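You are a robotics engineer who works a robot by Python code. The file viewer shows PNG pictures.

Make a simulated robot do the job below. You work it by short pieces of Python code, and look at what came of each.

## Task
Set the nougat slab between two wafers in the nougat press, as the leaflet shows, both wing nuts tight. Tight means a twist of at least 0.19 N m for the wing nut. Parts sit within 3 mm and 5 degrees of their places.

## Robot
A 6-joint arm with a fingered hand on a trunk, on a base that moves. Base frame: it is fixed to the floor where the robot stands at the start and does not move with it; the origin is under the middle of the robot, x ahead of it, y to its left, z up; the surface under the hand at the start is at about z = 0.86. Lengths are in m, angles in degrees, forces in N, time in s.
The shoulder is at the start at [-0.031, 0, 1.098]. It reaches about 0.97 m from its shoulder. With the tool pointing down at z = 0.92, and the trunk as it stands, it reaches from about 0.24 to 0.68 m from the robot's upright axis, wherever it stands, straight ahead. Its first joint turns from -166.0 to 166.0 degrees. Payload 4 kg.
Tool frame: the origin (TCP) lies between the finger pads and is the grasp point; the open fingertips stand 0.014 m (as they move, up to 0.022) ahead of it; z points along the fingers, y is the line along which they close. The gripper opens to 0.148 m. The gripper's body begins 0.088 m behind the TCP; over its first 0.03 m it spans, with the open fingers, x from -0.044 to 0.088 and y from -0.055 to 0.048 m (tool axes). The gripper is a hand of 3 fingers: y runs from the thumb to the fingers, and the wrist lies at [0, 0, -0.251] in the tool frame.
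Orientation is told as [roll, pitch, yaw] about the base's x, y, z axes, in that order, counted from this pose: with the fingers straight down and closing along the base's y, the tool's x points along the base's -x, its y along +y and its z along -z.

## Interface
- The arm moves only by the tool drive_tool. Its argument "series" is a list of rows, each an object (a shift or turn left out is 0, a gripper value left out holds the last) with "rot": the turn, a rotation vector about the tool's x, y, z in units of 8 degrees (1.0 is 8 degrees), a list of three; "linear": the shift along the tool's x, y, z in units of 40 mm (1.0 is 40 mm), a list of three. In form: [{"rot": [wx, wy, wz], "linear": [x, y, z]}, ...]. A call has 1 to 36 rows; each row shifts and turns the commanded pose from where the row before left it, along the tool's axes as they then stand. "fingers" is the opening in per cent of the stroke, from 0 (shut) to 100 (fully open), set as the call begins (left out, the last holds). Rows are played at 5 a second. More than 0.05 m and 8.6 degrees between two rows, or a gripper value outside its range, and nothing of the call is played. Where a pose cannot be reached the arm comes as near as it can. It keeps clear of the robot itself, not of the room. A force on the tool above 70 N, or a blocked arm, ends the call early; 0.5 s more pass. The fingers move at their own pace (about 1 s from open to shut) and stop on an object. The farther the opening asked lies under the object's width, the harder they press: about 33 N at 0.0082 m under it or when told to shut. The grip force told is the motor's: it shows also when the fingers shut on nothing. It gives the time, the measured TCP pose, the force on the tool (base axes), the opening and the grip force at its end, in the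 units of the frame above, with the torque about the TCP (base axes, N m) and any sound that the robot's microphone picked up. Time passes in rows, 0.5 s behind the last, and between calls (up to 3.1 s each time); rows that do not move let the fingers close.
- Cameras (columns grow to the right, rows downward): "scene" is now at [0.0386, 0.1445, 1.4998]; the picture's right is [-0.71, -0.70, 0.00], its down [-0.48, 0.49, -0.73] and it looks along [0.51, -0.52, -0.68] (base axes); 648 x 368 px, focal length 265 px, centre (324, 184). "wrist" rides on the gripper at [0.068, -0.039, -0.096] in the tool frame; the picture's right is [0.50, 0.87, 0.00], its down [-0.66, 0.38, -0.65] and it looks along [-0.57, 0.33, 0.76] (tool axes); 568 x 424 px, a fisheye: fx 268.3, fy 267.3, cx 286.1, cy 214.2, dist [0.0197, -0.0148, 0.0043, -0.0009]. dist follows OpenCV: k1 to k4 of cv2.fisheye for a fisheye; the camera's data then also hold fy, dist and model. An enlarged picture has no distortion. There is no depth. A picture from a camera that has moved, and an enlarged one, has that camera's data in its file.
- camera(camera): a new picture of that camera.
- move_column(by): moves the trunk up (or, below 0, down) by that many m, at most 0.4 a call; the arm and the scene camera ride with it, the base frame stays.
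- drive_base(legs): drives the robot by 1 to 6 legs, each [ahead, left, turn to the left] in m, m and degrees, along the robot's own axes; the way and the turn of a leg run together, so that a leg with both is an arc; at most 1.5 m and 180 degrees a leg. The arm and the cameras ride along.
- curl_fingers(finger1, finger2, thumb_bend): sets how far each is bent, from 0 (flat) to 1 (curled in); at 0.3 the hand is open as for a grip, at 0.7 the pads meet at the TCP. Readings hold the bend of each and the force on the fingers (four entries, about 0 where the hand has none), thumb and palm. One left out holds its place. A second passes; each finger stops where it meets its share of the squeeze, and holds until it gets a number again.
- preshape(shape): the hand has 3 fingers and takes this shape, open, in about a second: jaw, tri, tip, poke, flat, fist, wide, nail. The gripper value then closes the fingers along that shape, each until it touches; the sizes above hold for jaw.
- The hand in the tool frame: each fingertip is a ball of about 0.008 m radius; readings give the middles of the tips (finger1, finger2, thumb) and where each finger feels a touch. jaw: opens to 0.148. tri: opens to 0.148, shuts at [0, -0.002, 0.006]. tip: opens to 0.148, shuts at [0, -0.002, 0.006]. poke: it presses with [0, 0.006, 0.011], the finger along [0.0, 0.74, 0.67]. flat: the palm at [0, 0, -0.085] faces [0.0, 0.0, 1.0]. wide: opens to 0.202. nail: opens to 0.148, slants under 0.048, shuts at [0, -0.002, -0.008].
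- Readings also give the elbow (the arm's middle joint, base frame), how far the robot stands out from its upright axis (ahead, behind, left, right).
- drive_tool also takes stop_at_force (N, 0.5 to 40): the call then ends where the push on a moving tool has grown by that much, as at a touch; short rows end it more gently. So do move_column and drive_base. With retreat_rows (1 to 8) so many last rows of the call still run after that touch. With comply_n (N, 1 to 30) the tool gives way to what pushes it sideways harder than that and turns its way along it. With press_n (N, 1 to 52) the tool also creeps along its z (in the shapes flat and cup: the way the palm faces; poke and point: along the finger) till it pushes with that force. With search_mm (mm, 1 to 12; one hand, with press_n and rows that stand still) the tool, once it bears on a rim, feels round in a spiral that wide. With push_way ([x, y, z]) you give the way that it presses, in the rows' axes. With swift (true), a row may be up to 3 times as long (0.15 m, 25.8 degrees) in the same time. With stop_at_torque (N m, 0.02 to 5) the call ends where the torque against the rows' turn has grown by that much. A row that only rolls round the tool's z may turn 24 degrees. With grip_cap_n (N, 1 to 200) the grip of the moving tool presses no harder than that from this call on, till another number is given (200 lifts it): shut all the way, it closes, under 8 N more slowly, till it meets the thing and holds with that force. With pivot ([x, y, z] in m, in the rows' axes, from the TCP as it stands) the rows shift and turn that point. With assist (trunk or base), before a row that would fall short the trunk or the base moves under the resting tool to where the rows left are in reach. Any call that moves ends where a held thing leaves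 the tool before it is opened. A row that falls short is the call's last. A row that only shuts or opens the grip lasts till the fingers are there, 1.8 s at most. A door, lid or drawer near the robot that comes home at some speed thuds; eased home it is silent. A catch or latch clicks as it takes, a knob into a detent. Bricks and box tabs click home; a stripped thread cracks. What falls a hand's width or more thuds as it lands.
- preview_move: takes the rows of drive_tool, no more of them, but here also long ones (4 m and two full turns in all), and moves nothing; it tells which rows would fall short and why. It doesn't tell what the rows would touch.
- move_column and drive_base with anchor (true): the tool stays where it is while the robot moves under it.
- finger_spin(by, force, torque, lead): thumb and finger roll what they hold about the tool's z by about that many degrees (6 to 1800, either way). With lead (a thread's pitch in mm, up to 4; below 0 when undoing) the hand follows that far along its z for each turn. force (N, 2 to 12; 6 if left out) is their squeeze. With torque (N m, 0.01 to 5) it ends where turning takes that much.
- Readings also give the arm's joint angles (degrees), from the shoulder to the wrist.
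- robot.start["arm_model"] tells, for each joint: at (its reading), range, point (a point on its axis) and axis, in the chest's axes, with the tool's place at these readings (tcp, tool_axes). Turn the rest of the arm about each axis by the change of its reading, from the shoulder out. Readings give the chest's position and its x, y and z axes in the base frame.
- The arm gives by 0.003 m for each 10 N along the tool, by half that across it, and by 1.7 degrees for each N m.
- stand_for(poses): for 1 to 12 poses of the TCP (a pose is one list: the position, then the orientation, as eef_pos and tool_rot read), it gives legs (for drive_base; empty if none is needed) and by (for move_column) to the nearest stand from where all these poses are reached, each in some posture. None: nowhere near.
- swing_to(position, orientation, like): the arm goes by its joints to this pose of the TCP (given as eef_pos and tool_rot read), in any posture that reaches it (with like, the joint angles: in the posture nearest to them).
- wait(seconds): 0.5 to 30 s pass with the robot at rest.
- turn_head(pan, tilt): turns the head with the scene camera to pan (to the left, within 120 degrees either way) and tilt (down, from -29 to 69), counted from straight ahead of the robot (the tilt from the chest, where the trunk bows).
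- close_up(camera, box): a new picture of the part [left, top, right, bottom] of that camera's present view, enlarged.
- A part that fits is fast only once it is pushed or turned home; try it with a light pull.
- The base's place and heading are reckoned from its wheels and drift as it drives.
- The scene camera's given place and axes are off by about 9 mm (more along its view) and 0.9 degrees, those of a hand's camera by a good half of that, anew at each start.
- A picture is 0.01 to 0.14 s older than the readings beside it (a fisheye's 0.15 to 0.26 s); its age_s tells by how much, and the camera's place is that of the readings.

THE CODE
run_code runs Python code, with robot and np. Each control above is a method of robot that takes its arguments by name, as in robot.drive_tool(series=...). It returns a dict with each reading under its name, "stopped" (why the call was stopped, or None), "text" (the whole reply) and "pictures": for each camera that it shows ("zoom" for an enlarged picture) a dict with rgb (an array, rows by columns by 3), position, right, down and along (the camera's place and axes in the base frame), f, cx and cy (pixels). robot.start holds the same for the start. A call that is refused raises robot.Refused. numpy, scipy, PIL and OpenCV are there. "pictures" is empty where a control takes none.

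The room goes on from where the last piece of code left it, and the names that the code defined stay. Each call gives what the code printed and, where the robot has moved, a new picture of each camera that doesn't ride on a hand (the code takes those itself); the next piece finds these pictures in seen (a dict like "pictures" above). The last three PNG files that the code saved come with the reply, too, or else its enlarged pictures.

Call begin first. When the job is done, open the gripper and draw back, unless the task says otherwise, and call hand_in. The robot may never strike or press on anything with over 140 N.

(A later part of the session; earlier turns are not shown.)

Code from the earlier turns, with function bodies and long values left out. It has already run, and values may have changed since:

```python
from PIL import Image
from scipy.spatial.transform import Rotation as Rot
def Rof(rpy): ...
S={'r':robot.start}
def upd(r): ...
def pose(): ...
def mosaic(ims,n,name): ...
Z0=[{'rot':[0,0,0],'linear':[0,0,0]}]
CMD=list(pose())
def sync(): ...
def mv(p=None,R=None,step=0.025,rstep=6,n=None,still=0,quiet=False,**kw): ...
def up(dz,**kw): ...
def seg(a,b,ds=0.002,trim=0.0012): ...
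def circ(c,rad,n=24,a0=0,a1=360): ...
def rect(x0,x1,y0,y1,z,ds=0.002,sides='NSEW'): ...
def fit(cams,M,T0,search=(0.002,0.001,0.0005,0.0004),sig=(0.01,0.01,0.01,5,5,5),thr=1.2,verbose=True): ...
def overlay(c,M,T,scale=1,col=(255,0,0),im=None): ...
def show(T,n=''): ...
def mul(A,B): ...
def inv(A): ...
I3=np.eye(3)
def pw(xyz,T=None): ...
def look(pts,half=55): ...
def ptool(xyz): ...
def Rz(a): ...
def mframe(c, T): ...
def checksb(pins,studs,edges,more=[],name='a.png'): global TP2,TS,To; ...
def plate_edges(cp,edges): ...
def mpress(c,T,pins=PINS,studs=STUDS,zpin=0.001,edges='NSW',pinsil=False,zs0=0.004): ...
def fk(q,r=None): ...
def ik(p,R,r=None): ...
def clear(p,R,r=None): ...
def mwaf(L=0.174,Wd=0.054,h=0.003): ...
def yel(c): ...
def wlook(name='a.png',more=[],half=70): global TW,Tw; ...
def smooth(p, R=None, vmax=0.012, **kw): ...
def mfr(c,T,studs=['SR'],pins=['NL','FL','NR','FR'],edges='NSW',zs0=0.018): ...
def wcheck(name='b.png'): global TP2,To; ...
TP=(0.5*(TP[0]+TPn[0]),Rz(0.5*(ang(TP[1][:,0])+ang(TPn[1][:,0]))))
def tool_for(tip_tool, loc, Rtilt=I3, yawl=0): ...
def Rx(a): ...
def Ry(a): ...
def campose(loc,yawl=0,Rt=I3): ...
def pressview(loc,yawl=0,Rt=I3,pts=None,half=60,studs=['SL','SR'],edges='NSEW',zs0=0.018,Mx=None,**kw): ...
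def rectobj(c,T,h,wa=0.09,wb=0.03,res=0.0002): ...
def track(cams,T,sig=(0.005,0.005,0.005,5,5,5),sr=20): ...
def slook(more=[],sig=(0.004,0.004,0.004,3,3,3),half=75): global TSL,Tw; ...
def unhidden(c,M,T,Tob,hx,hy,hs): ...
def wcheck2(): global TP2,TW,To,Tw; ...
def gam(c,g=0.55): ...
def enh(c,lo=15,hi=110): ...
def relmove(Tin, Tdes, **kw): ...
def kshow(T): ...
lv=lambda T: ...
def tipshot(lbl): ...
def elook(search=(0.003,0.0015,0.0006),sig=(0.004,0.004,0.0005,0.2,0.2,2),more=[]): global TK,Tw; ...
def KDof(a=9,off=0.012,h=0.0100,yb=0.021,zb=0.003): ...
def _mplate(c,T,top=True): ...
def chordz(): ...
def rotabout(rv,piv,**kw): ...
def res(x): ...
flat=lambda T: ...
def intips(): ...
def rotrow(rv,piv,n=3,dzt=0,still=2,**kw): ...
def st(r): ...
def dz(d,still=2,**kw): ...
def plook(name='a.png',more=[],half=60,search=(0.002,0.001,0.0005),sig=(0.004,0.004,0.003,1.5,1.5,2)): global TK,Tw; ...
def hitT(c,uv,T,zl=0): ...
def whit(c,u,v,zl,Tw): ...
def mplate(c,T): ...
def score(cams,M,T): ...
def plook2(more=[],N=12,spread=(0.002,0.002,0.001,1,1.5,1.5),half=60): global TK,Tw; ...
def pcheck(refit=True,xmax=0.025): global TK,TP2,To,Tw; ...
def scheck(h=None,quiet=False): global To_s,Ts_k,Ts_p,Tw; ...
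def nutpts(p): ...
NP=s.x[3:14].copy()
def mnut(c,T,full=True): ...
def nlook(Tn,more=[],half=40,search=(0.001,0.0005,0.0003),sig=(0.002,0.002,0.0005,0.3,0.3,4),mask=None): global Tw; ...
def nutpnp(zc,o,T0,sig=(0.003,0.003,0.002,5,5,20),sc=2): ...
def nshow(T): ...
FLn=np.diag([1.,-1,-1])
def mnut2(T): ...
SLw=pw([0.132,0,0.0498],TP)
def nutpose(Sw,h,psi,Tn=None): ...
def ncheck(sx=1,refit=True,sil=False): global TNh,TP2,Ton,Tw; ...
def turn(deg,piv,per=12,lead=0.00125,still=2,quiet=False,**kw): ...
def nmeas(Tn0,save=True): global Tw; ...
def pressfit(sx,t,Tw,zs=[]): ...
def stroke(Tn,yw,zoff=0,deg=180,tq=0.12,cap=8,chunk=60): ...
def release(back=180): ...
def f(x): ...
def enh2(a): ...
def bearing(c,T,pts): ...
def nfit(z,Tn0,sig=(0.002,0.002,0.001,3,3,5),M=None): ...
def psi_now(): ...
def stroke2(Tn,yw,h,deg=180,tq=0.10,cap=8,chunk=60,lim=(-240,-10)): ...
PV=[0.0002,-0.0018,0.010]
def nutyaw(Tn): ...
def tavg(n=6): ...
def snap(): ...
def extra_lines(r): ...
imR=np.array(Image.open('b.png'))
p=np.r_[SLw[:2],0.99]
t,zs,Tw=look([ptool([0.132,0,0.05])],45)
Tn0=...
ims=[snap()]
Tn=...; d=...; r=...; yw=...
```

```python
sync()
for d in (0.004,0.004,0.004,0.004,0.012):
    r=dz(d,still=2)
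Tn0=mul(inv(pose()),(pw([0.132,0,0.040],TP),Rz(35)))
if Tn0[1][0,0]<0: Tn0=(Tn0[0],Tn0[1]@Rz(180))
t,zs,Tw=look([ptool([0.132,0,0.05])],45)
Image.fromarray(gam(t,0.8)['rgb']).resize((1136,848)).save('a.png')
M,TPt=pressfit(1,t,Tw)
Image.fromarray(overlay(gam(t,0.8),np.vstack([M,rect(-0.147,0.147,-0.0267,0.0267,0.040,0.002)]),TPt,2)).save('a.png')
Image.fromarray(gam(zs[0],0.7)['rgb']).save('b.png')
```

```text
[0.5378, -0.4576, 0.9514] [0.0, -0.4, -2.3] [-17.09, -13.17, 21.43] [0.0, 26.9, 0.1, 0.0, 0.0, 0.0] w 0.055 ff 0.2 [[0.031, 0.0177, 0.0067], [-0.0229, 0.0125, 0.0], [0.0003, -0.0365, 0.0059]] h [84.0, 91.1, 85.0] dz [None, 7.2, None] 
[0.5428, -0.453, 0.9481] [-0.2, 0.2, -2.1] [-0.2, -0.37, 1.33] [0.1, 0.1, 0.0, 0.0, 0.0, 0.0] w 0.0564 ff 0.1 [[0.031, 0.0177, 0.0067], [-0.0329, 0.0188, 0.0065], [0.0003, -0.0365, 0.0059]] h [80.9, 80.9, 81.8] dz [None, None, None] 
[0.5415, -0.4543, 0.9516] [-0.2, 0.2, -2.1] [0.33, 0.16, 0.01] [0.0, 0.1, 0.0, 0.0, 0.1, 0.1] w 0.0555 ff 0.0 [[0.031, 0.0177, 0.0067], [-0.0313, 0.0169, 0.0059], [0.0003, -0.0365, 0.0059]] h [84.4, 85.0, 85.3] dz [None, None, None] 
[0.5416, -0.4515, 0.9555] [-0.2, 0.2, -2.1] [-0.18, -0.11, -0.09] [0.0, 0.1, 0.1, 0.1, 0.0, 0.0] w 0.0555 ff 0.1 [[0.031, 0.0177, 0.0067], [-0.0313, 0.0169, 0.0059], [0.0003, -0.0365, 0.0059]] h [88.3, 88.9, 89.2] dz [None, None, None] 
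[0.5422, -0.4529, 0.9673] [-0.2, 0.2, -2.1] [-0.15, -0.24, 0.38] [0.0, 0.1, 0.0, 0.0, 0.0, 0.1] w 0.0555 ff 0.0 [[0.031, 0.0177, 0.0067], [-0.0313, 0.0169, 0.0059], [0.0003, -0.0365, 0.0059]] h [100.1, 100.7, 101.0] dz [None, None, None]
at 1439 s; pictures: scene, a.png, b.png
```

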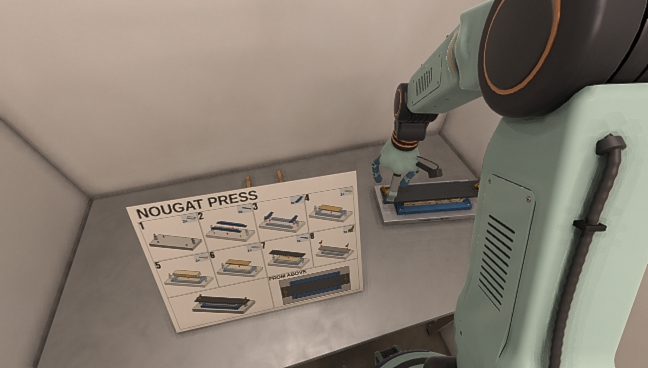

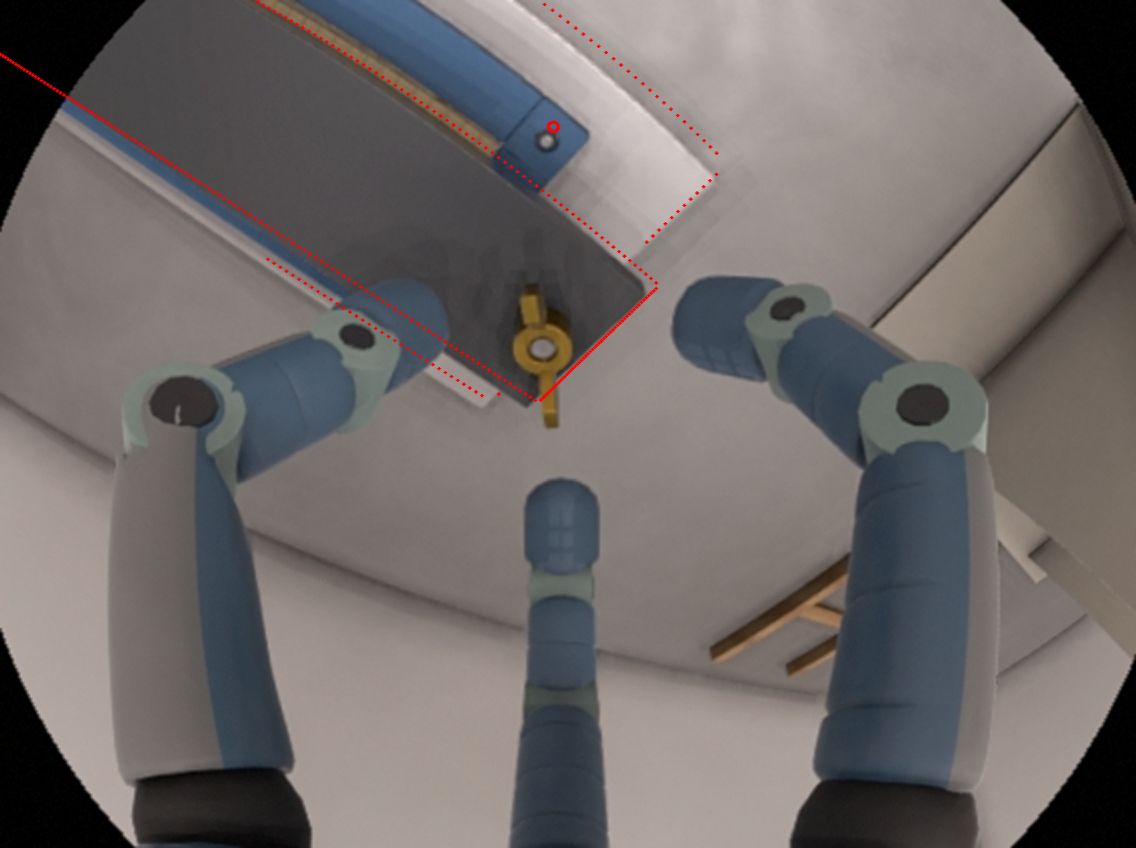

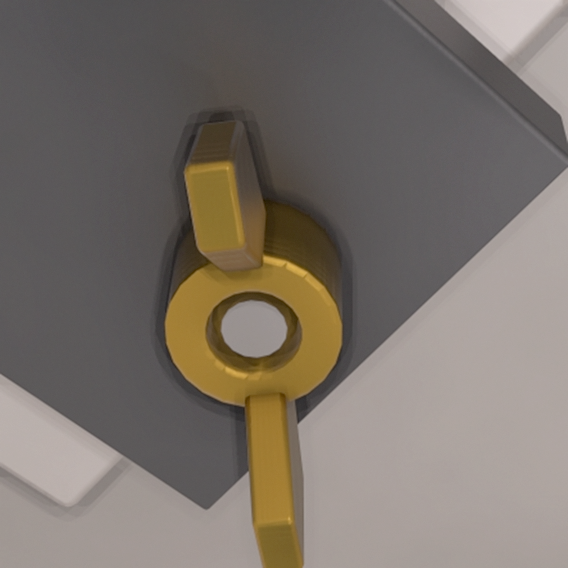

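```python
TPold=TP
mv(np.r_[SLw[:2],0.985]+[-0.005,-0.01,0],[0,0,35],still=3,quiet=True)
t,zs,Tw=look([ptool([0.11,0.045,0.012]),ptool([0.11,-0.045,0.012]),ptool([0.132,0,0.05])],50)
best=None
for dy,da in [(-0.004,-0.9),(-0.002,-0.5),(-0.006,-1.2),(-0.003,-1.2),(0,0)]:
    Tg=(TP[0]+TP[1]@[0,dy*0.5,0],TP[1]@Rz(da)); TPt=mul(inv(Tw),Tg)
    M=mpress(t,TPt,['NL','FL'],[],edges='NSE'); M=M[unhidden(t,M,TPt,mul(TPt,(np.array([0,0,0.030]),I3)),0.149,0.030,[0,0.010])&(M[:,0]>-0.05)]
    cams=[gam(z) for z in zs[:2]]+[gam(t)]
    T=fit(cams,M,TPt,search=(0.003,0.002,0.001,0.0005),sig=(0.003,0.003,0.0003,0.03,0.03,1),thr=2,verbose=False); sc=score(cams,M,T)
    if best is None or sc>best[0]: best=(sc,T,M)
Tn_=mul(Tw,best[1]); show(Tn_); show(TP); print(best[0])
Image.fromarray(overlay(gam(t,0.8),np.vstack([best[2],rect(-0.147,0.147,-0.0267,0.0267,0.040,0.002)]),best[1],2)).save('a.png')
mosaic([overlay(gam(z,0.8),best[2],best[1]) for z in zs],3,'b.png')
```

```text
RESYNC
 [ 517.07 -582.71  882.86] [-2.000e-02  2.000e-02  7.637e+01]
 [ 515.73 -583.15  883.2 ] [ 0.    0.   77.66]
32.159683
at 1442 s; pictures: scene, a.png, b.png
```

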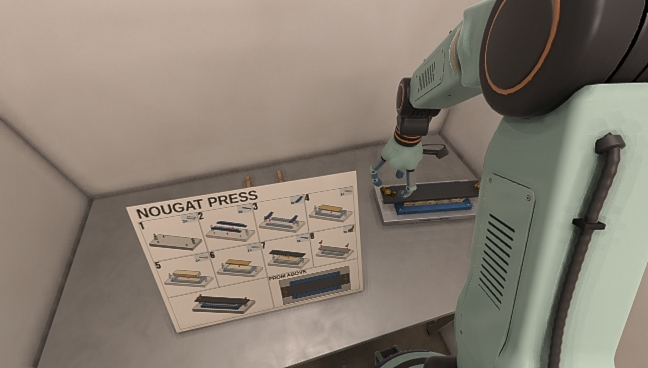

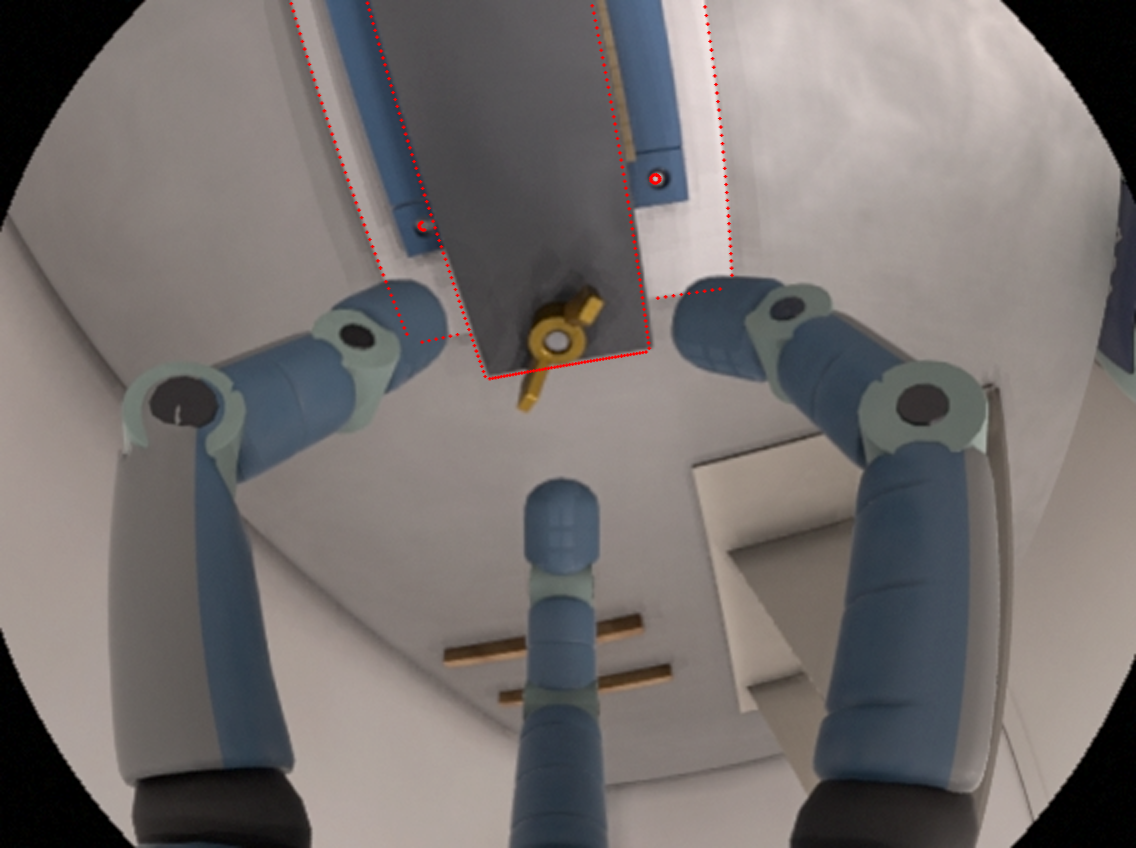

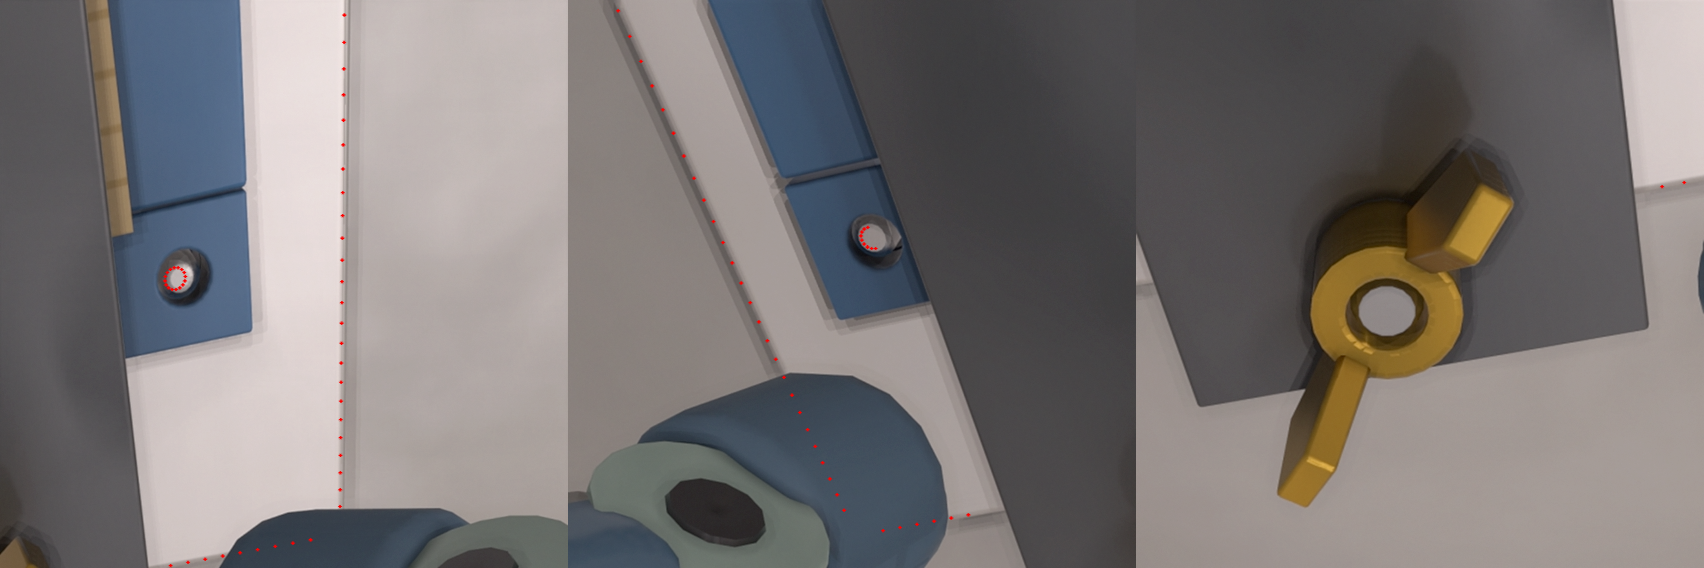

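```python
TP=(np.r_[Tn_[0][:2],0.8832],Rz(76.37)); SLw=pw([0.132,0,0.0498],TP); SRw=pw([-0.132,0,0.0498],TP)
r=upd(robot.drive_tool(series=Z0*4,fingers=26,grip_cap_n=10))
Rg=Rof([0,0,38]); p=pw([0.132,0,0.040],TP)-Rg@[0,-0.0015,0.0205]
mv(p+[0,0,0.02],Rg,quiet=True); mv(p,Rg,step=0.005,still=3); st(S['r'])
Tn,yw,h=nmeas((np.array([0.0005,-0.002,0.0195]),Rz(3)@FLn)); print('nut world yaw',nutyaw(Tn),'psi',psi_now())
d=Tn[0]-[0.0004,-0.0014,0.0165]; d[:2]*=0.8
r=mv(CMD[0]+CMD[1]@d,CMD[1]@Rz(yw-5),still=3,quiet=True); st(r)
for i in range(6):
    r=dz(-0.0007,still=3)
    if r['mean force'][2]>0.9: break
Tn,yw,h=nmeas((np.array([0.0005,-0.0015,0.0145]),Rz(5)@FLn)); print('nut world yaw',nutyaw(Tn),'psi',psi_now())
```

```text
t 1445.5 pos [0.547, -0.4544, 0.9431] rot [0.2, 0.3, 37.8] F [-1.4, -0.4, -0.3] T [0.02, -0.01, 0.01] w 0.0387 ff 0.1 stop None
   err [-0.2 -1.2 -0.6] [-0.03  0.36 -0.2 ] {'mean force': [0.17, 0.09, 0.08]}
[0.547, -0.4544, 0.9431] [0.2, 0.3, 37.8] [0.17, 0.09, 0.08] [0.0, 0.0, 0.1, 0.0, 0.0, 0.0] w 0.0387 ff 0.1 [[0.0245, 0.0134, 0.006], [-0.0234, 0.0128, 0.006], [0.0, -0.0276, 0.006]] h [76.8, 76.5, 76.5] dz [None, None, None] 
   nut in tool [ 0.9 -1.7 18.2] yaw 2.9 score 31.8 stud top in nut mm 9.85
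nut world yaw 34.9 psi 37.8
[0.5477, -0.4547, 0.9409] [0.1, 0.4, 40.3] [-0.09, -0.12, -0.15] [0.0, 0.1, 0.0, 0.1, 0.0, 0.1] w 0.0387 ff 0.0 [[0.0245, 0.0134, 0.006], [-0.0234, 0.0128, 0.006], [0.0, -0.0276, 0.006]] h [74.6, 74.3, 74.4] dz [None, None, None] 
[0.5463, -0.4546, 0.9398] [0.1, 0.4, 40.3] [-0.17, 0.02, -0.44] [0.0, 0.1, 0.1, 0.1, 0.0, 0.1] w 0.0387 ff 0.1 [[0.0245, 0.0134, 0.006], [-0.0234, 0.0128, 0.006], [0.0, -0.0276, 0.006]] h [73.5, 73.2, 73.3] dz [None, None, None] 
[0.5464, -0.4546, 0.9399] [0.1, 0.4, 40.3] [0.28, 0.25, 0.19] [0.1, 0.0, 0.0, 0.1, 0.1, 0.1] w 0.0387 ff 0.0 [[0.0245, 0.0134, 0.006], [-0.0234, 0.0128, 0.006], [0.0, -0.0276, 0.006]] h [73.6, 73.3, 73.4] dz [None, None, None] 
[0.5464, -0.4546, 0.9399] [0.1, 0.4, 40.3] [-0.07, -0.27, 0.02] [0.0, 0.0, 0.1, 0.1, 0.0, 0.1] w 0.0387 ff 0.0 [[0.0245, 0.0134, 0.006], [-0.0234, 0.0128, 0.006], [0.0, -0.0276, 0.006]] h [73.6, 73.3, 73.4] dz [None, None, None] 
[0.5471, -0.4538, 0.9394] [0.1, 0.4, 40.3] [-0.1, -0.14, 0.14] [0.0, 0.0, 0.0, 0.1, 0.0, 0.0] w 0.0387 ff 0.0 [[0.0245, 0.0134, 0.006], [-0.0234, 0.0128, 0.006], [0.0, -0.0276, 0.006]] h [73.1, 72.8, 72.9] dz [None, None, None] 
[0.5466, -0.4561, 0.9366] [0.1, 0.4, 40.3] [0.07, 0.26, 0.17] [0.2, 0.1, 0.1, 0.0, 0.0, 0.1] w 0.0387 ff 0.1 [[0.0245, 0.0134, 0.006], [-0.0234, 0.0128, 0.006], [0.0, -0.0276, 0.006]] h [70.3, 70.0, 70.1] dz [None, None, None] 
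[0.5478, -0.4547, 0.9377] [0.1, 0.4, 40.3] [-0.16, -0.3, -0.21] [0.0, 0.1, 0.0, 0.1, 0.1, 0.0] w 0.0387 ff 0.0 [[0.0245, 0.0134, 0.006], [-0.0234, 0.0128, 0.006], [0.0, -0.0276, 0.006]] h [71.4, 71.1, 71.2] dz [None, None, None] 
   nut in tool [ 1.  -1.  13.1] yaw 5.4 score 31.7 stud top in nut mm 9.9
nut world yaw 34.9 psi 40.3
at 1452 s; pictures: scene, b.png
```

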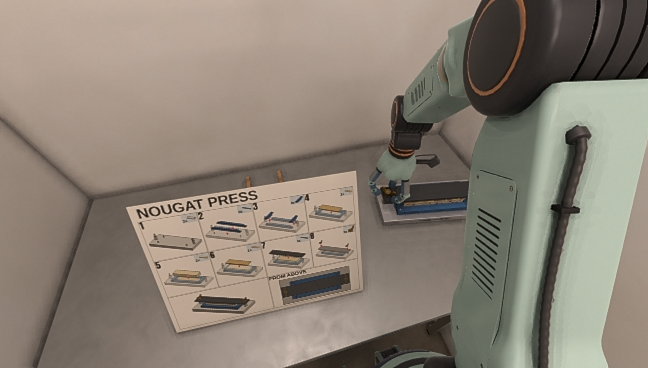

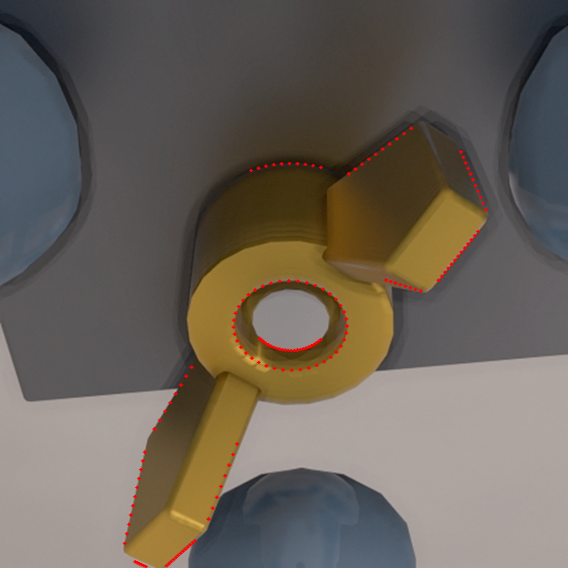

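```python
PV=[0.0003,-0.0013,0.010]
r=upd(robot.drive_tool(series=Z0*10,fingers=0,grip_cap_n=16)); st(r)
r=upd(robot.wait(seconds=1)); st(r)
ims=[snap()]
def tighten(steps,goal=0.285):
    for d in steps:
        r=turn(d,PV,per=2.5,lead=0,quiet=True); print(r['torque'],extra_lines(r),end=''); T=tavg(3); ims.append(snap())
        if T>goal or np.hypot(*S['r']['mean force'][:2])>9 or min(q[2] for q in S['r']['fingertips'])<0.002: break
    mosaic(ims[-6:],3,'b.png')
if min(q[2] for q in r['fingertips'])>0.002: tighten([12,12,12,12,10,8,8,6])
```

```text
[0.5456, -0.4531, 0.9384] [0.4, 0.5, 40.2] [-2.65, 0.6, 1.47] [16.0, 13.2, 0.0, 0.1, 15.0, 0.0] w 0.0121 ff 16.5 [[0.0083, 0.0074, 0.0058], [-0.0098, 0.0081, 0.0054], [0.0, -0.0149, 0.0052]] h [72.2, 72.5, 72.6] dz [0.2, -0.6, 0.2] 
[0.5456, -0.453, 0.9384] [0.3, 0.2, 40.3] [-3.88, 0.47, 0.72] [15.8, 14.3, 0.0, 0.1, 15.1, 0.0] w 0.012 ff 15.7 [[0.0083, 0.0074, 0.0058], [-0.0098, 0.0071, 0.0053], [0.0, -0.0149, 0.0052]] h [72.2, 72.6, 72.6] dz [-0.5, -0.1, -0.4] 
[-0.05, 0.03, 0.02] []   Tz about nut 0.016 (sd 0.016, first -0.01 last 0.01) F [-4.7 -0.6  1.1] [17.8, 13.7, 14.0] [[0.0081, 0.0062, 0.0063], [-0.0107, 0.0076, 0.0053], [0.0005, -0.0147, 0.0048]] psi 28.4
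[0.01, 0.04, 0.08] []   Tz about nut 0.076 (sd 0.005, first 0.07 last 0.08) F [-1.8  4.2  2.5] [19.0, 12.4, 18.0] [[0.0069, 0.0071, 0.0069], [-0.0083, 0.0063, 0.0039], [0.0001, -0.015, 0.0051]] psi 16.1
[0.03, 0.06, 0.12] []   Tz about nut 0.160 (sd 0.012, first 0.17 last 0.14) F [-3.7  5.8  0.4] [17.6, 13.6, 18.7] [[0.0093, 0.0056, 0.0066], [-0.007, 0.0058, 0.0043], [0.0001, -0.015, 0.0051]] psi 4.5
[0.07, 0.04, 0.16] []   Tz about nut 0.154 (sd 0.009, first 0.16 last 0.14) F [-2.8  7.3  2.6] [18.6, 13.8, 17.8] [[0.0085, 0.0047, 0.0066], [-0.007, 0.0058, 0.0043], [0.0001, -0.015, 0.0051]] psi -7.7
[0.03, 0.02, 0.19] []   Tz about nut 0.212 (sd 0.017, first 0.23 last 0.19) F [-0.7  6.   2.2] [17.5, 14.1, 18.9] [[0.0085, 0.0047, 0.0066], [-0.007, 0.0058, 0.0043], [0.0, -0.0157, 0.0046]] psi -17.3
[0.03, 0.05, 0.21] []   Tz about nut 0.213 (sd 0.009, first 0.20 last 0.22) F [-0.2  7.  -0.1] [16.9, 15.4, 18.4] [[0.0085, 0.0047, 0.0066], [-0.0074, 0.0073, 0.004], [0.0, -0.0157, 0.0046]] psi -25.4
[0.02, 0.0, 0.3] []   Tz about nut 0.242 (sd 0.026, first 0.22 last 0.21) F [-0.4  8.4 -0. ] [17.9, 15.1, 17.9] [[0.0087, 0.0052, 0.0082], [-0.0074, 0.0073, 0.004], [0.0, -0.015, 0.005]] psi -33.1
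[-0.03, 0.05, 0.3] []   Tz about nut 0.275 (sd 0.008, first 0.26 last 0.27) F [0.8 5.4 1.9] [17.3, 15.9, 19.8] [[0.0092, 0.0046, 0.0056], [-0.0074, 0.0073, 0.004], [-0.0006, -0.0148, 0.0056]] psi -39.3
at 1482 s; pictures: scene, b.png
```

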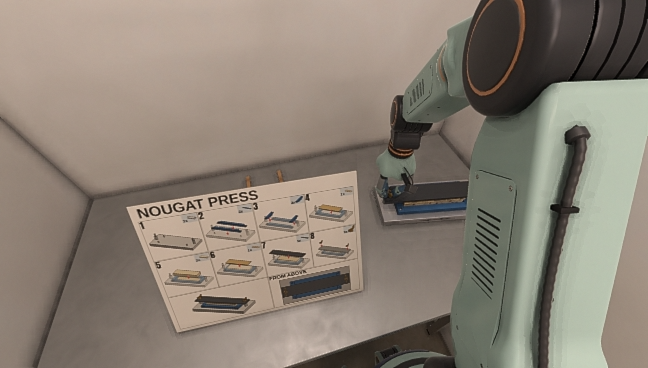

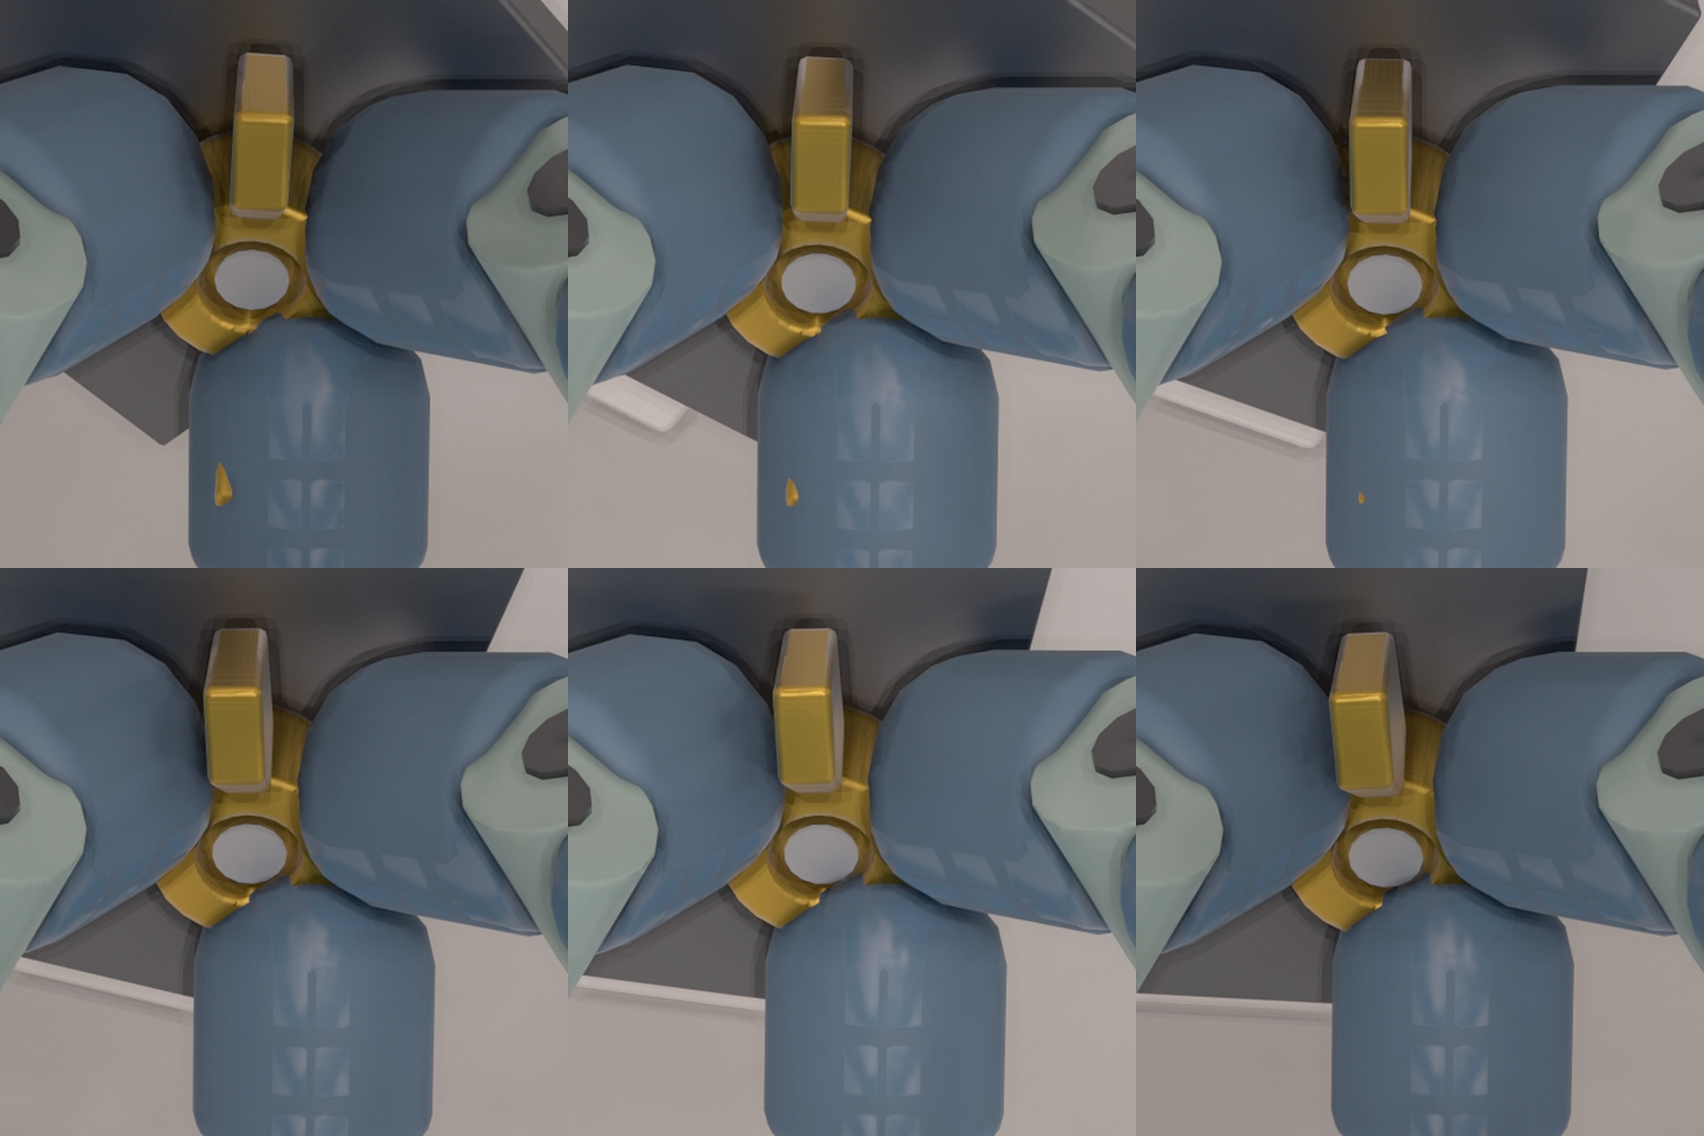

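```python
tighten([5,4],goal=0.30)
def letgo():
    r=turn(-10,PV,per=4,lead=0)
    r=upd(robot.drive_tool(series=Z0*6,fingers=14,grip_cap_n=10)); st(r)
    if max(r['finger forces'])<8:
        r=upd(robot.drive_tool(series=Z0*6,fingers=30)); st(r)
    r=dz(0.004)
    r=dz(0.018); return r
letgo()
Tn0=mul(inv(pose()),(pw([0.132,0,0.040],TP),Rz(175)))
if Tn0[1][0,0]<0: Tn0=(Tn0[0],Tn0[1]@Rz(180))
a=Rot.from_matrix(Tn0[1]@FLn.T).as_rotvec(degrees=True)[2]
mv(CMD[0],CMD[1]@Rz(a),still=3,quiet=True)
Tn,yw,h=nmeas((Tn0[0]*[0,0,1]+[0.001,-0.0015,-0.001],FLn)); YL=nutyaw(Tn); print('nut world yaw',YL)
```

```text
[-0.02, -0.01, 0.32] []   Tz about nut 0.316 (sd 0.022, first 0.30 last 0.34) F [1.  5.9 2.5] [16.8, 16.7, 18.7] [[0.0092, 0.0046, 0.0056], [-0.0074, 0.0073, 0.004], [0.0003, -0.0161, 0.0045]] psi -44.2
[0.5484, -0.4528, 0.9385] [0.0, 0.2, -34.8] F [0.22, 5.74, -0.06] T [0.06, -0.02, 0.12] [14.2, 13.0, 17.3] j6 -76.8  []
[0.5485, -0.4515, 0.9375] [0.0, 0.2, -34.8] [-0.85, 0.65, 0.36] [0.2, 2.1, 0.0, 0.1, 1.9, 0.0] w 0.0174 ff 0.2 [[0.0113, 0.0065, 0.0061], [-0.0114, 0.007, 0.0032], [0.0001, -0.0171, 0.0047]] h [70.9, 73.8, 72.3] dz [None, -0.5, 0.6] 
[0.5488, -0.4517, 0.9375] [0.0, 0.2, -34.8] [-0.14, 0.21, -0.07] [0.0, 0.0, 0.0, 0.0, 0.0, 0.0] w 0.0443 ff 0.0 [[0.0261, 0.0146, 0.0061], [-0.0254, 0.0152, 0.0064], [0.0, -0.0304, 0.0061]] h [71.0, 70.5, 70.9] dz [None, None, None] 
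[0.5492, -0.4544, 0.9409] [0.0, 0.2, -34.8] [-0.03, -0.18, 0.3] [0.1, 0.1, 0.1, 0.0, 0.0, 0.0] w 0.0443 ff 0.2 [[0.0261, 0.0146, 0.0061], [-0.0254, 0.0152, 0.0064], [0.0, -0.0304, 0.0061]] h [74.4, 73.9, 74.3] dz [None, None, None] 
[0.5486, -0.4559, 0.9609] [0.0, 0.2, -34.8] [-0.37, 0.01, 0.24] [0.1, 0.0, 0.1, 0.0, 0.0, 0.0] w 0.0443 ff 0.0 [[0.0261, 0.0146, 0.0061], [-0.0254, 0.0152, 0.0064], [0.0, -0.0304, 0.0061]] h [94.4, 93.9, 94.3] dz [None, None, None] 
   nut in tool [ 1.  -0.9 35.4] yaw 5.3 score 34.6 stud top in nut mm 9.95
nut world yaw 169.7
at 1494 s; pictures: scene, b.png
```

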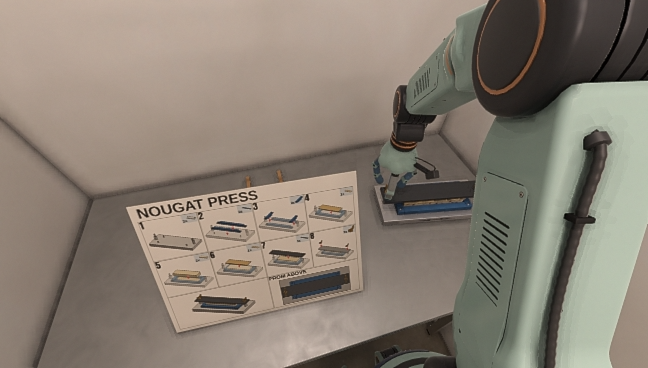

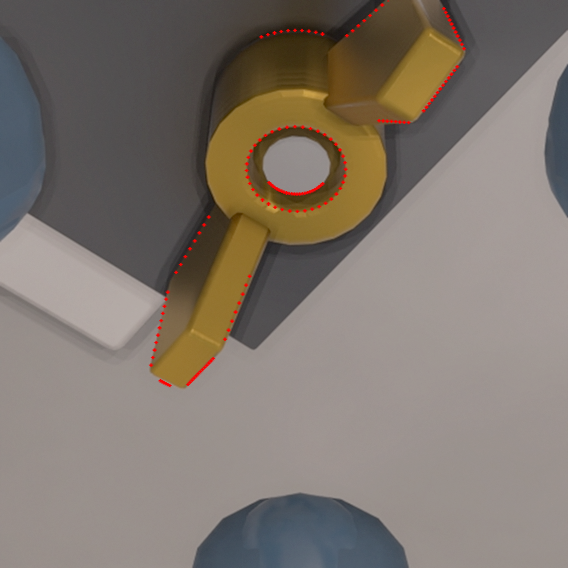

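```python
up(0.03,quiet=True)
r=upd(robot.drive_tool(series=Z0*3,fingers=26,grip_cap_n=10))
Rg=Rof([0,0,96.8-180+5]); p=pw([-0.132,0,0.040],TP)-Rg@[0,-0.0015,0.0205]
mv(p+[0,0,0.045],Rg,quiet=True); mv(p+[0,0,0.018],Rg,step=0.008,still=3); st(S['r'])
t,zs,Tw=look([ptool([-0.132,0,0.05])],45)
Tn=nfit(zs[0],(mul(inv(Tw),(pw([-0.132,0,0.040],TP),I3))[0]+[0.0007,-0.0004,-0.001],Rz(5)@FLn),sig=(0.002,0.002,0.0005,0.3,0.3,5)); print('nut world yaw',nutyaw(Tn))
d=Tn[0]-[0.0006,-0.0016,0.0185]
r=mv(CMD[0]+CMD[1]@d,step=0.005,still=3,quiet=True); st(r)
Tn,yw,h=nmeas((np.array([0.0005,-0.002,0.0185]),Rz(5)@FLn)); print('nut world yaw',nutyaw(Tn),'psi',psi_now())
for k in range(3):
    d=Tn[0]-[0.0006,-0.0013,0.0136]; d[:2]*=0.8; d[2]*=0.85
    r=mv(CMD[0]+CMD[1]@d,CMD[1]@Rz(yw-4),still=3,quiet=True); st(r)
    Tn,yw,h=nmeas((np.array([0.0005,-0.0015,0.014]),Rz(4)@FLn)); print('nut world yaw',nutyaw(Tn),'psi',psi_now())
    if Tn[0][2]<0.0141 or r['mean force'][2]>0.9: break
```

```text
t 1500.6 pos [0.4879, -0.7112, 0.9603] rot [-0.4, 0.0, -77.8] F [-0.2, 0.1, -0.3] T [-0.02, -0.02, -0.03] w 0.0372 ff 0.1 stop None
   err [ 0.5 -0.5 -1.4] [-0.08  0.39  0.4 ] {'mean force': [0.03, 0.03, -0.25]}
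[0.4879, -0.7112, 0.9603] [-0.4, 0.0, -77.8] [0.03, 0.03, -0.25] [0.0, 0.1, 0.0, 0.0, 0.0, 0.0] w 0.0372 ff 0.1 [[0.0233, 0.0131, 0.0057], [-0.0239, 0.0125, 0.0059], [0.0001, -0.0274, 0.006]] h [94.0, 93.8, 94.0] dz [None, None, None] 
score 34.7 nut in tool mm [ 0.16 -1.94 37.21] deg [ 0.29 -0.04  5.24]
nut world yaw 97.0
[0.4877, -0.7119, 0.9426] [-0.4, 0.0, -77.8] [-0.17, 0.0, 0.01] [0.0, 0.0, 0.0, 0.0, 0.0, 0.0] w 0.0372 ff 0.0 [[0.0233, 0.0131, 0.0057], [-0.0239, 0.0125, 0.0059], [0.0001, -0.0274, 0.006]] h [76.3, 76.1, 76.3] dz [None, None, None] 
   nut in tool [ 1.3 -1.6 19.2] yaw 5.2 score 34.1 stud top in nut mm 10.0
nut world yaw 97.0 psi -77.8
[0.4874, -0.7122, 0.9396] [-0.4, 0.0, -79.3] [-0.02, -0.03, -0.27] [0.0, 0.0, 0.1, 0.1, 0.0, 0.0] w 0.0372 ff 0.0 [[0.0233, 0.0131, 0.0057], [-0.0239, 0.0125, 0.0059], [0.0001, -0.0274, 0.006]] h [73.3, 73.1, 73.3] dz [None, None, None] 
   nut in tool [ 0.8 -0.8 15.3] yaw 3.7 score 32.7 stud top in nut mm 10.05
nut world yaw 97.0 psi -79.3
[0.487, -0.7114, 0.9369] [-0.4, 0.0, -79.3] [-0.26, 0.01, 2.22] [0.5, 1.5, 0.0, 0.0, 0.1, 0.1] w 0.0383 ff 0.1 [[0.0242, 0.0139, 0.0061], [-0.0239, 0.0125, 0.0059], [0.0001, -0.0274, 0.006]] h [70.2, 70.4, 70.6] dz [9.0, 9.1, None] 
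   nut in tool [ 0.4 -1.6 14.2] yaw 3.7 score 32.8 stud top in nut mm 10.0
nut world yaw 97.0 psi -79.3
at 1504 s; pictures: scene, b.png
```

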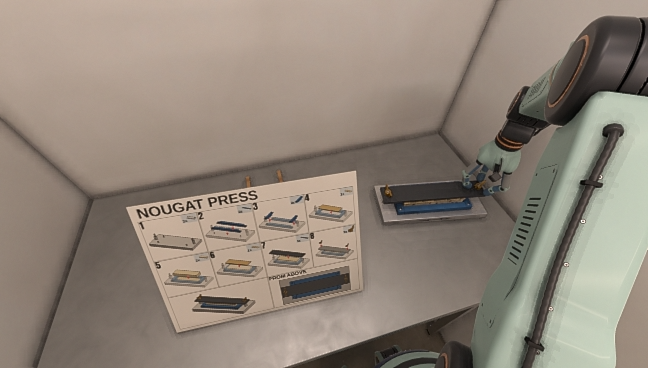

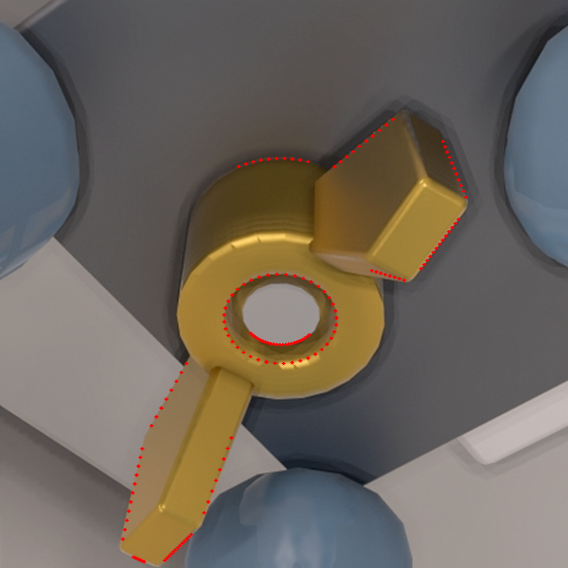

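```python
r=dz(0.0009,still=3)
PV=[0.0,-0.0015,0.010]
r=upd(robot.drive_tool(series=Z0*10,fingers=0,grip_cap_n=16)); st(r)
def wingyaw(y0):
    t,zs,Tw_=look([[0,0,0.006]],50); z=gam(zs[0]); Rh,Hh,th,xo,zo,xi,zi,xb,zb,zr,rh=NP
    M=np.vstack([circ([0,0,Hh],rh,40),seg([xo,-th,zo],[xi,-th,zi],0.0005),seg([xo,th,zo],[xi,th,zi],0.0005),seg([xb,-th,zb],[xb,th,zb],0.0005),seg([xi,-th,zi],[xi,th,zi],0.0005)]); best=None
    for a in np.arange(y0-14,y0+4,3):
        T=fit([z],M,(np.array([0.0004,-0.0016,0.0142]),Rz(a)@FLn),search=(0.0015,0.001,0.0005,0.0003),sig=(0.001,0.001,0.0003,0.2,0.2,4),thr=2,verbose=False); sc=score([z],M,T)
        if best is None or sc>best[0]: best=(sc,T)
    ims.append(overlay(gam(zs[0],0.7),M,best[1])); y=Rot.from_matrix(best[1][1]@FLn.T).as_rotvec(degrees=True)[2]
    print('      wing in tool',y.round(1),'world',nutyaw(best[1])); return y
ims=[]; y=wingyaw(8)
if min(q[2] for q in r['fingertips'])>0.002:
    for d in [12,10,6,5,5,4,4,4,4]:
        r=turn(d,PV,per=2.5,lead=0,quiet=True); print(r['torque'],extra_lines(r),end=''); T=tavg(3); y=wingyaw(y)
        if T>0.305 or np.hypot(*S['r']['mean force'][:2])>9 or min(q[2] for q in S['r']['fingertips'])<0.002: break
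mosaic(ims[-6:],3,'b.png')
```

```text
[0.487, -0.7113, 0.9368] [-0.4, 0.1, -79.3] [-0.24, -0.29, 1.57] [1.9, 0.3, 0.1, 0.0, 0.0, 0.0] w 0.0387 ff 0.1 [[0.0242, 0.0139, 0.0061], [-0.0226, 0.0144, 0.0059], [0.0001, -0.0274, 0.006]] h [70.1, 70.3, 70.5] dz [8.3, None, None] 
[0.4881, -0.7125, 0.9373] [-0.4, 0.1, -79.3] [0.65, 1.16, 2.52] [15.2, 13.7, 0.1, 0.1, 15.8, 0.1] w 0.0127 ff 15.9 [[0.0091, 0.0057, 0.0063], [-0.0083, 0.008, 0.005], [-0.0003, -0.0146, 0.0051]] h [70.5, 71.7, 71.8] dz [0.5, -0.7, 0.0] 
      wing in tool -1.2 world 101.9
[0.01, -0.02, 0.0] []   Tz about nut 0.031 (sd 0.017, first 0.05 last 0.01) F [4.7 2.9 0.5] [14.1, 15.5, 15.7] [[0.0088, 0.0058, 0.0061], [-0.0096, 0.0061, 0.0066], [-0.0003, -0.0146, 0.0051]] psi -90.8
      wing in tool -11.9 world 101.1
[0.03, -0.02, 0.1] []   Tz about nut 0.115 (sd 0.017, first 0.09 last 0.12) F [ 4.2  0.  -0.1] [12.3, 16.6, 16.4] [[0.0089, 0.0049, 0.0049], [-0.009, 0.006, 0.0053], [-0.0003, -0.0146, 0.0051]] psi -100.6
      wing in tool -21.5 world 100.9
[0.03, 0.02, 0.18] []   Tz about nut 0.197 (sd 0.024, first 0.18 last 0.18) F [ 3.2 -0.8  0.2] [11.5, 18.0, 18.2] [[0.0087, 0.0051, 0.0052], [-0.0081, 0.0059, 0.0047], [-0.0004, -0.0162, 0.0053]] psi -106.7
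      wing in tool -26.5 world 99.8
[-0.02, 0.01, 0.25] []   Tz about nut 0.230 (sd 0.009, first 0.22 last 0.24) F [3.8 1.2 0.1] [12.9, 18.0, 19.9] [[0.009, 0.0056, 0.0054], [-0.0068, 0.0066, 0.0043], [0.0006, -0.0142, 0.0055]] psi -111.5
      wing in tool -30.3 world 98.8
[0.05, 0.02, 0.27] []   Tz about nut 0.308 (sd 0.009, first 0.31 last 0.31) F [ 3.9  1.8 -0.1] [16.1, 18.8, 20.2] [[0.009, 0.0056, 0.0054], [-0.0058, 0.007, 0.0051], [-0.0002, -0.0155, 0.0056]] psi -116.3
      wing in tool -38.4 world 102.1
at 1522 s; pictures: scene, b.png
```

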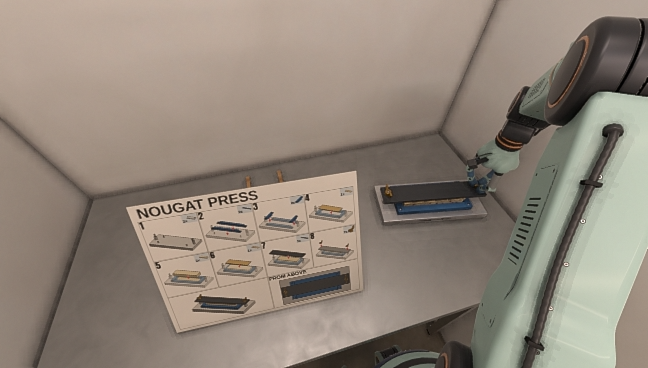

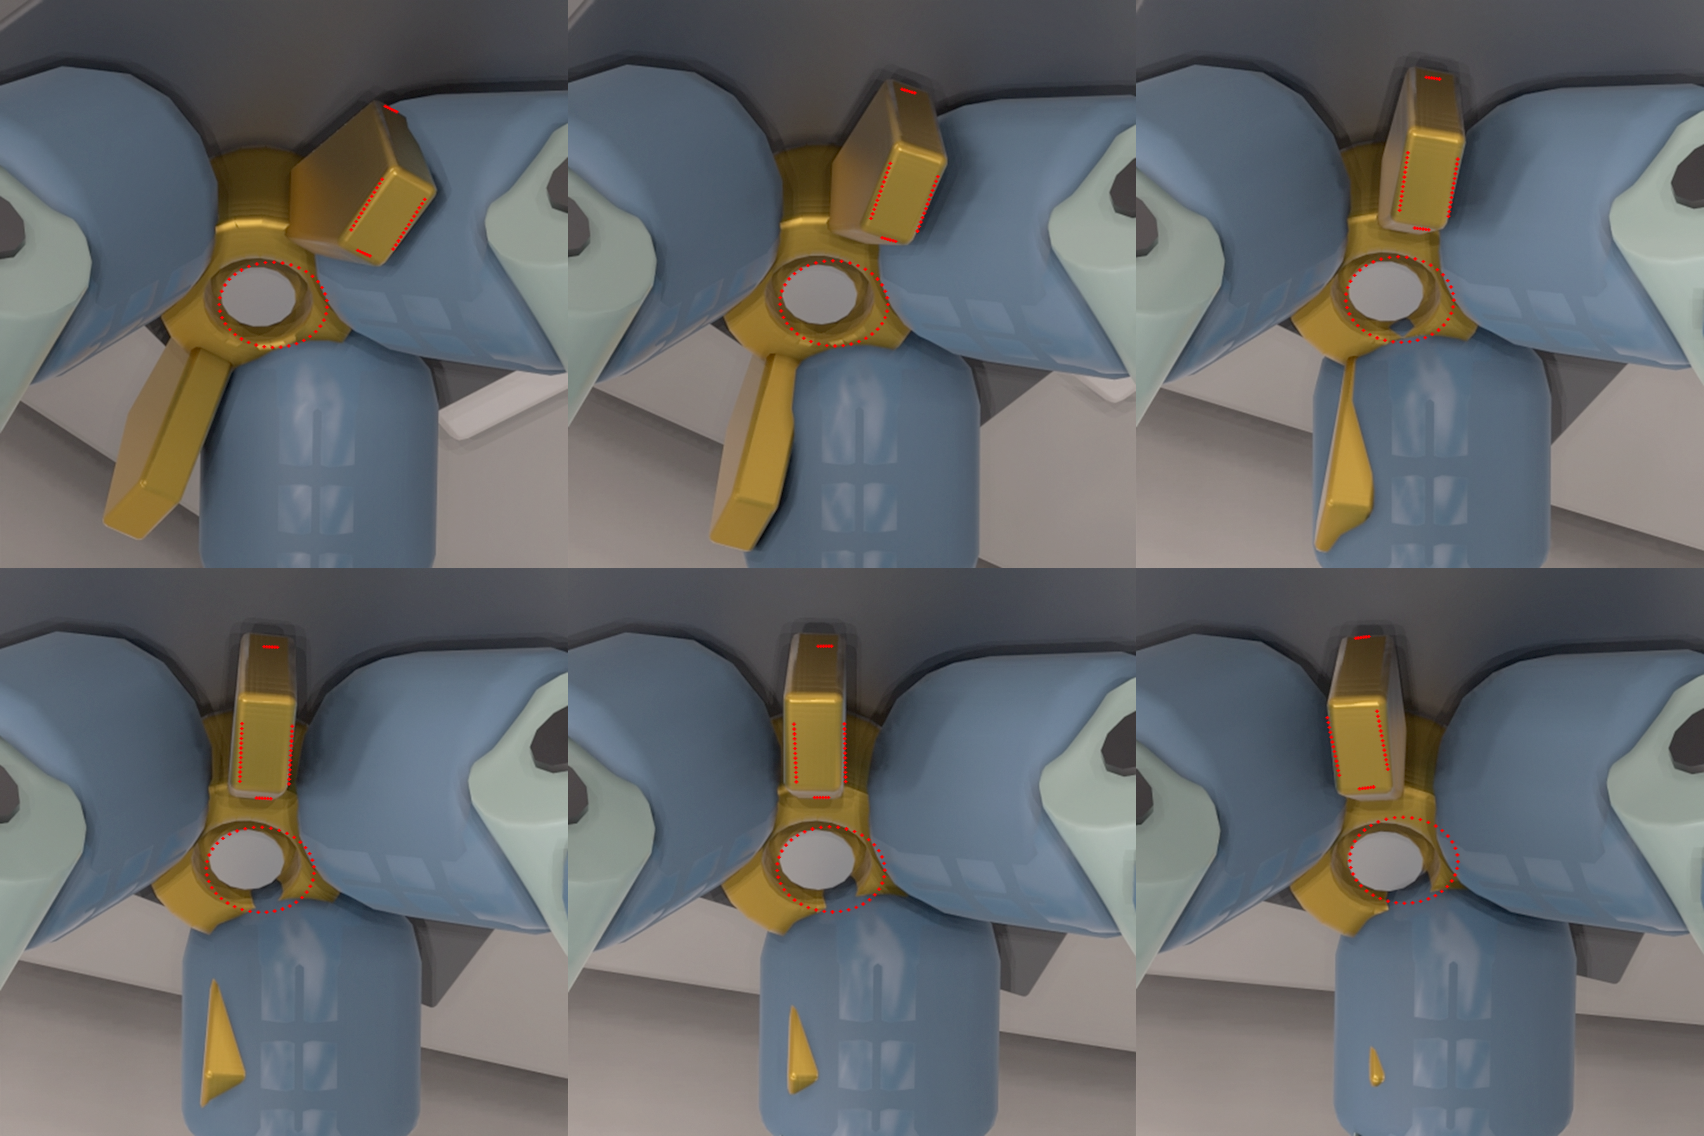

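```python
letgo()
mv(CMD[0],Rof([0,0,-79]),still=3,quiet=True)
Tn,yw,h=nmeas((np.array([0.001,-0.0015,0.036]),Rz(4)@FLn)); print('nut world yaw',nutyaw(Tn))
```

```text
[0.4875, -0.7135, 0.9365] [-0.1, -0.3, -106.8] F [3.59, 1.68, -0.02] T [-0.03, -0.03, 0.12] [11.8, 17.9, 17.6] j6 -35.2  []
[0.4897, -0.7122, 0.9355] [-0.1, -0.2, -106.5] [0.67, 0.46, 0.43] [0.1, 2.0, 0.0, 0.0, 2.1, 0.0] w 0.017 ff 0.0 [[0.0101, 0.0083, 0.0053], [-0.0112, 0.0065, 0.0053], [0.0003, -0.0177, 0.0048]] h [69.7, 69.7, 70.2] dz [None, -0.4, 3.1] 
[0.4896, -0.7114, 0.9375] [0.0, -0.1, -106.6] [0.05, -0.13, 1.3] [2.6, 0.1, 0.0, 0.1, 0.1, 0.0] w 0.0457 ff 0.0 [[0.027, 0.0149, 0.0056], [-0.026, 0.0145, 0.0063], [0.0001, -0.0306, 0.0054]] h [71.4, 70.7, 71.6] dz [10.5, None, None] 
[0.4885, -0.7133, 0.941] [0.0, 0.0, -107.2] [0.08, 0.0, -0.17] [0.0, 0.0, 0.0, 0.1, 0.0, 0.0] w 0.0462 ff 0.0 [[0.027, 0.0149, 0.0056], [-0.026, 0.0145, 0.0063], [0.0001, -0.0306, 0.0054]] h [74.9, 74.2, 75.1] dz [None, None, None] 
[0.4897, -0.7104, 0.9577] [0.0, 0.0, -107.1] [-0.59, 0.28, 0.36] [0.1, 0.0, 0.0, 0.1, 0.0, 0.0] w 0.0462 ff 0.0 [[0.027, 0.0149, 0.0056], [-0.026, 0.0145, 0.0063], [0.0001, -0.0306, 0.0054]] h [91.6, 90.9, 91.8] dz [None, None, None] 
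   nut in tool [ 0.7 -1.6 35.9] yaw 5.0 score 35.5 stud top in nut mm 10.0
nut world yaw 95.8
at 1532 s; pictures: scene, b.png
```

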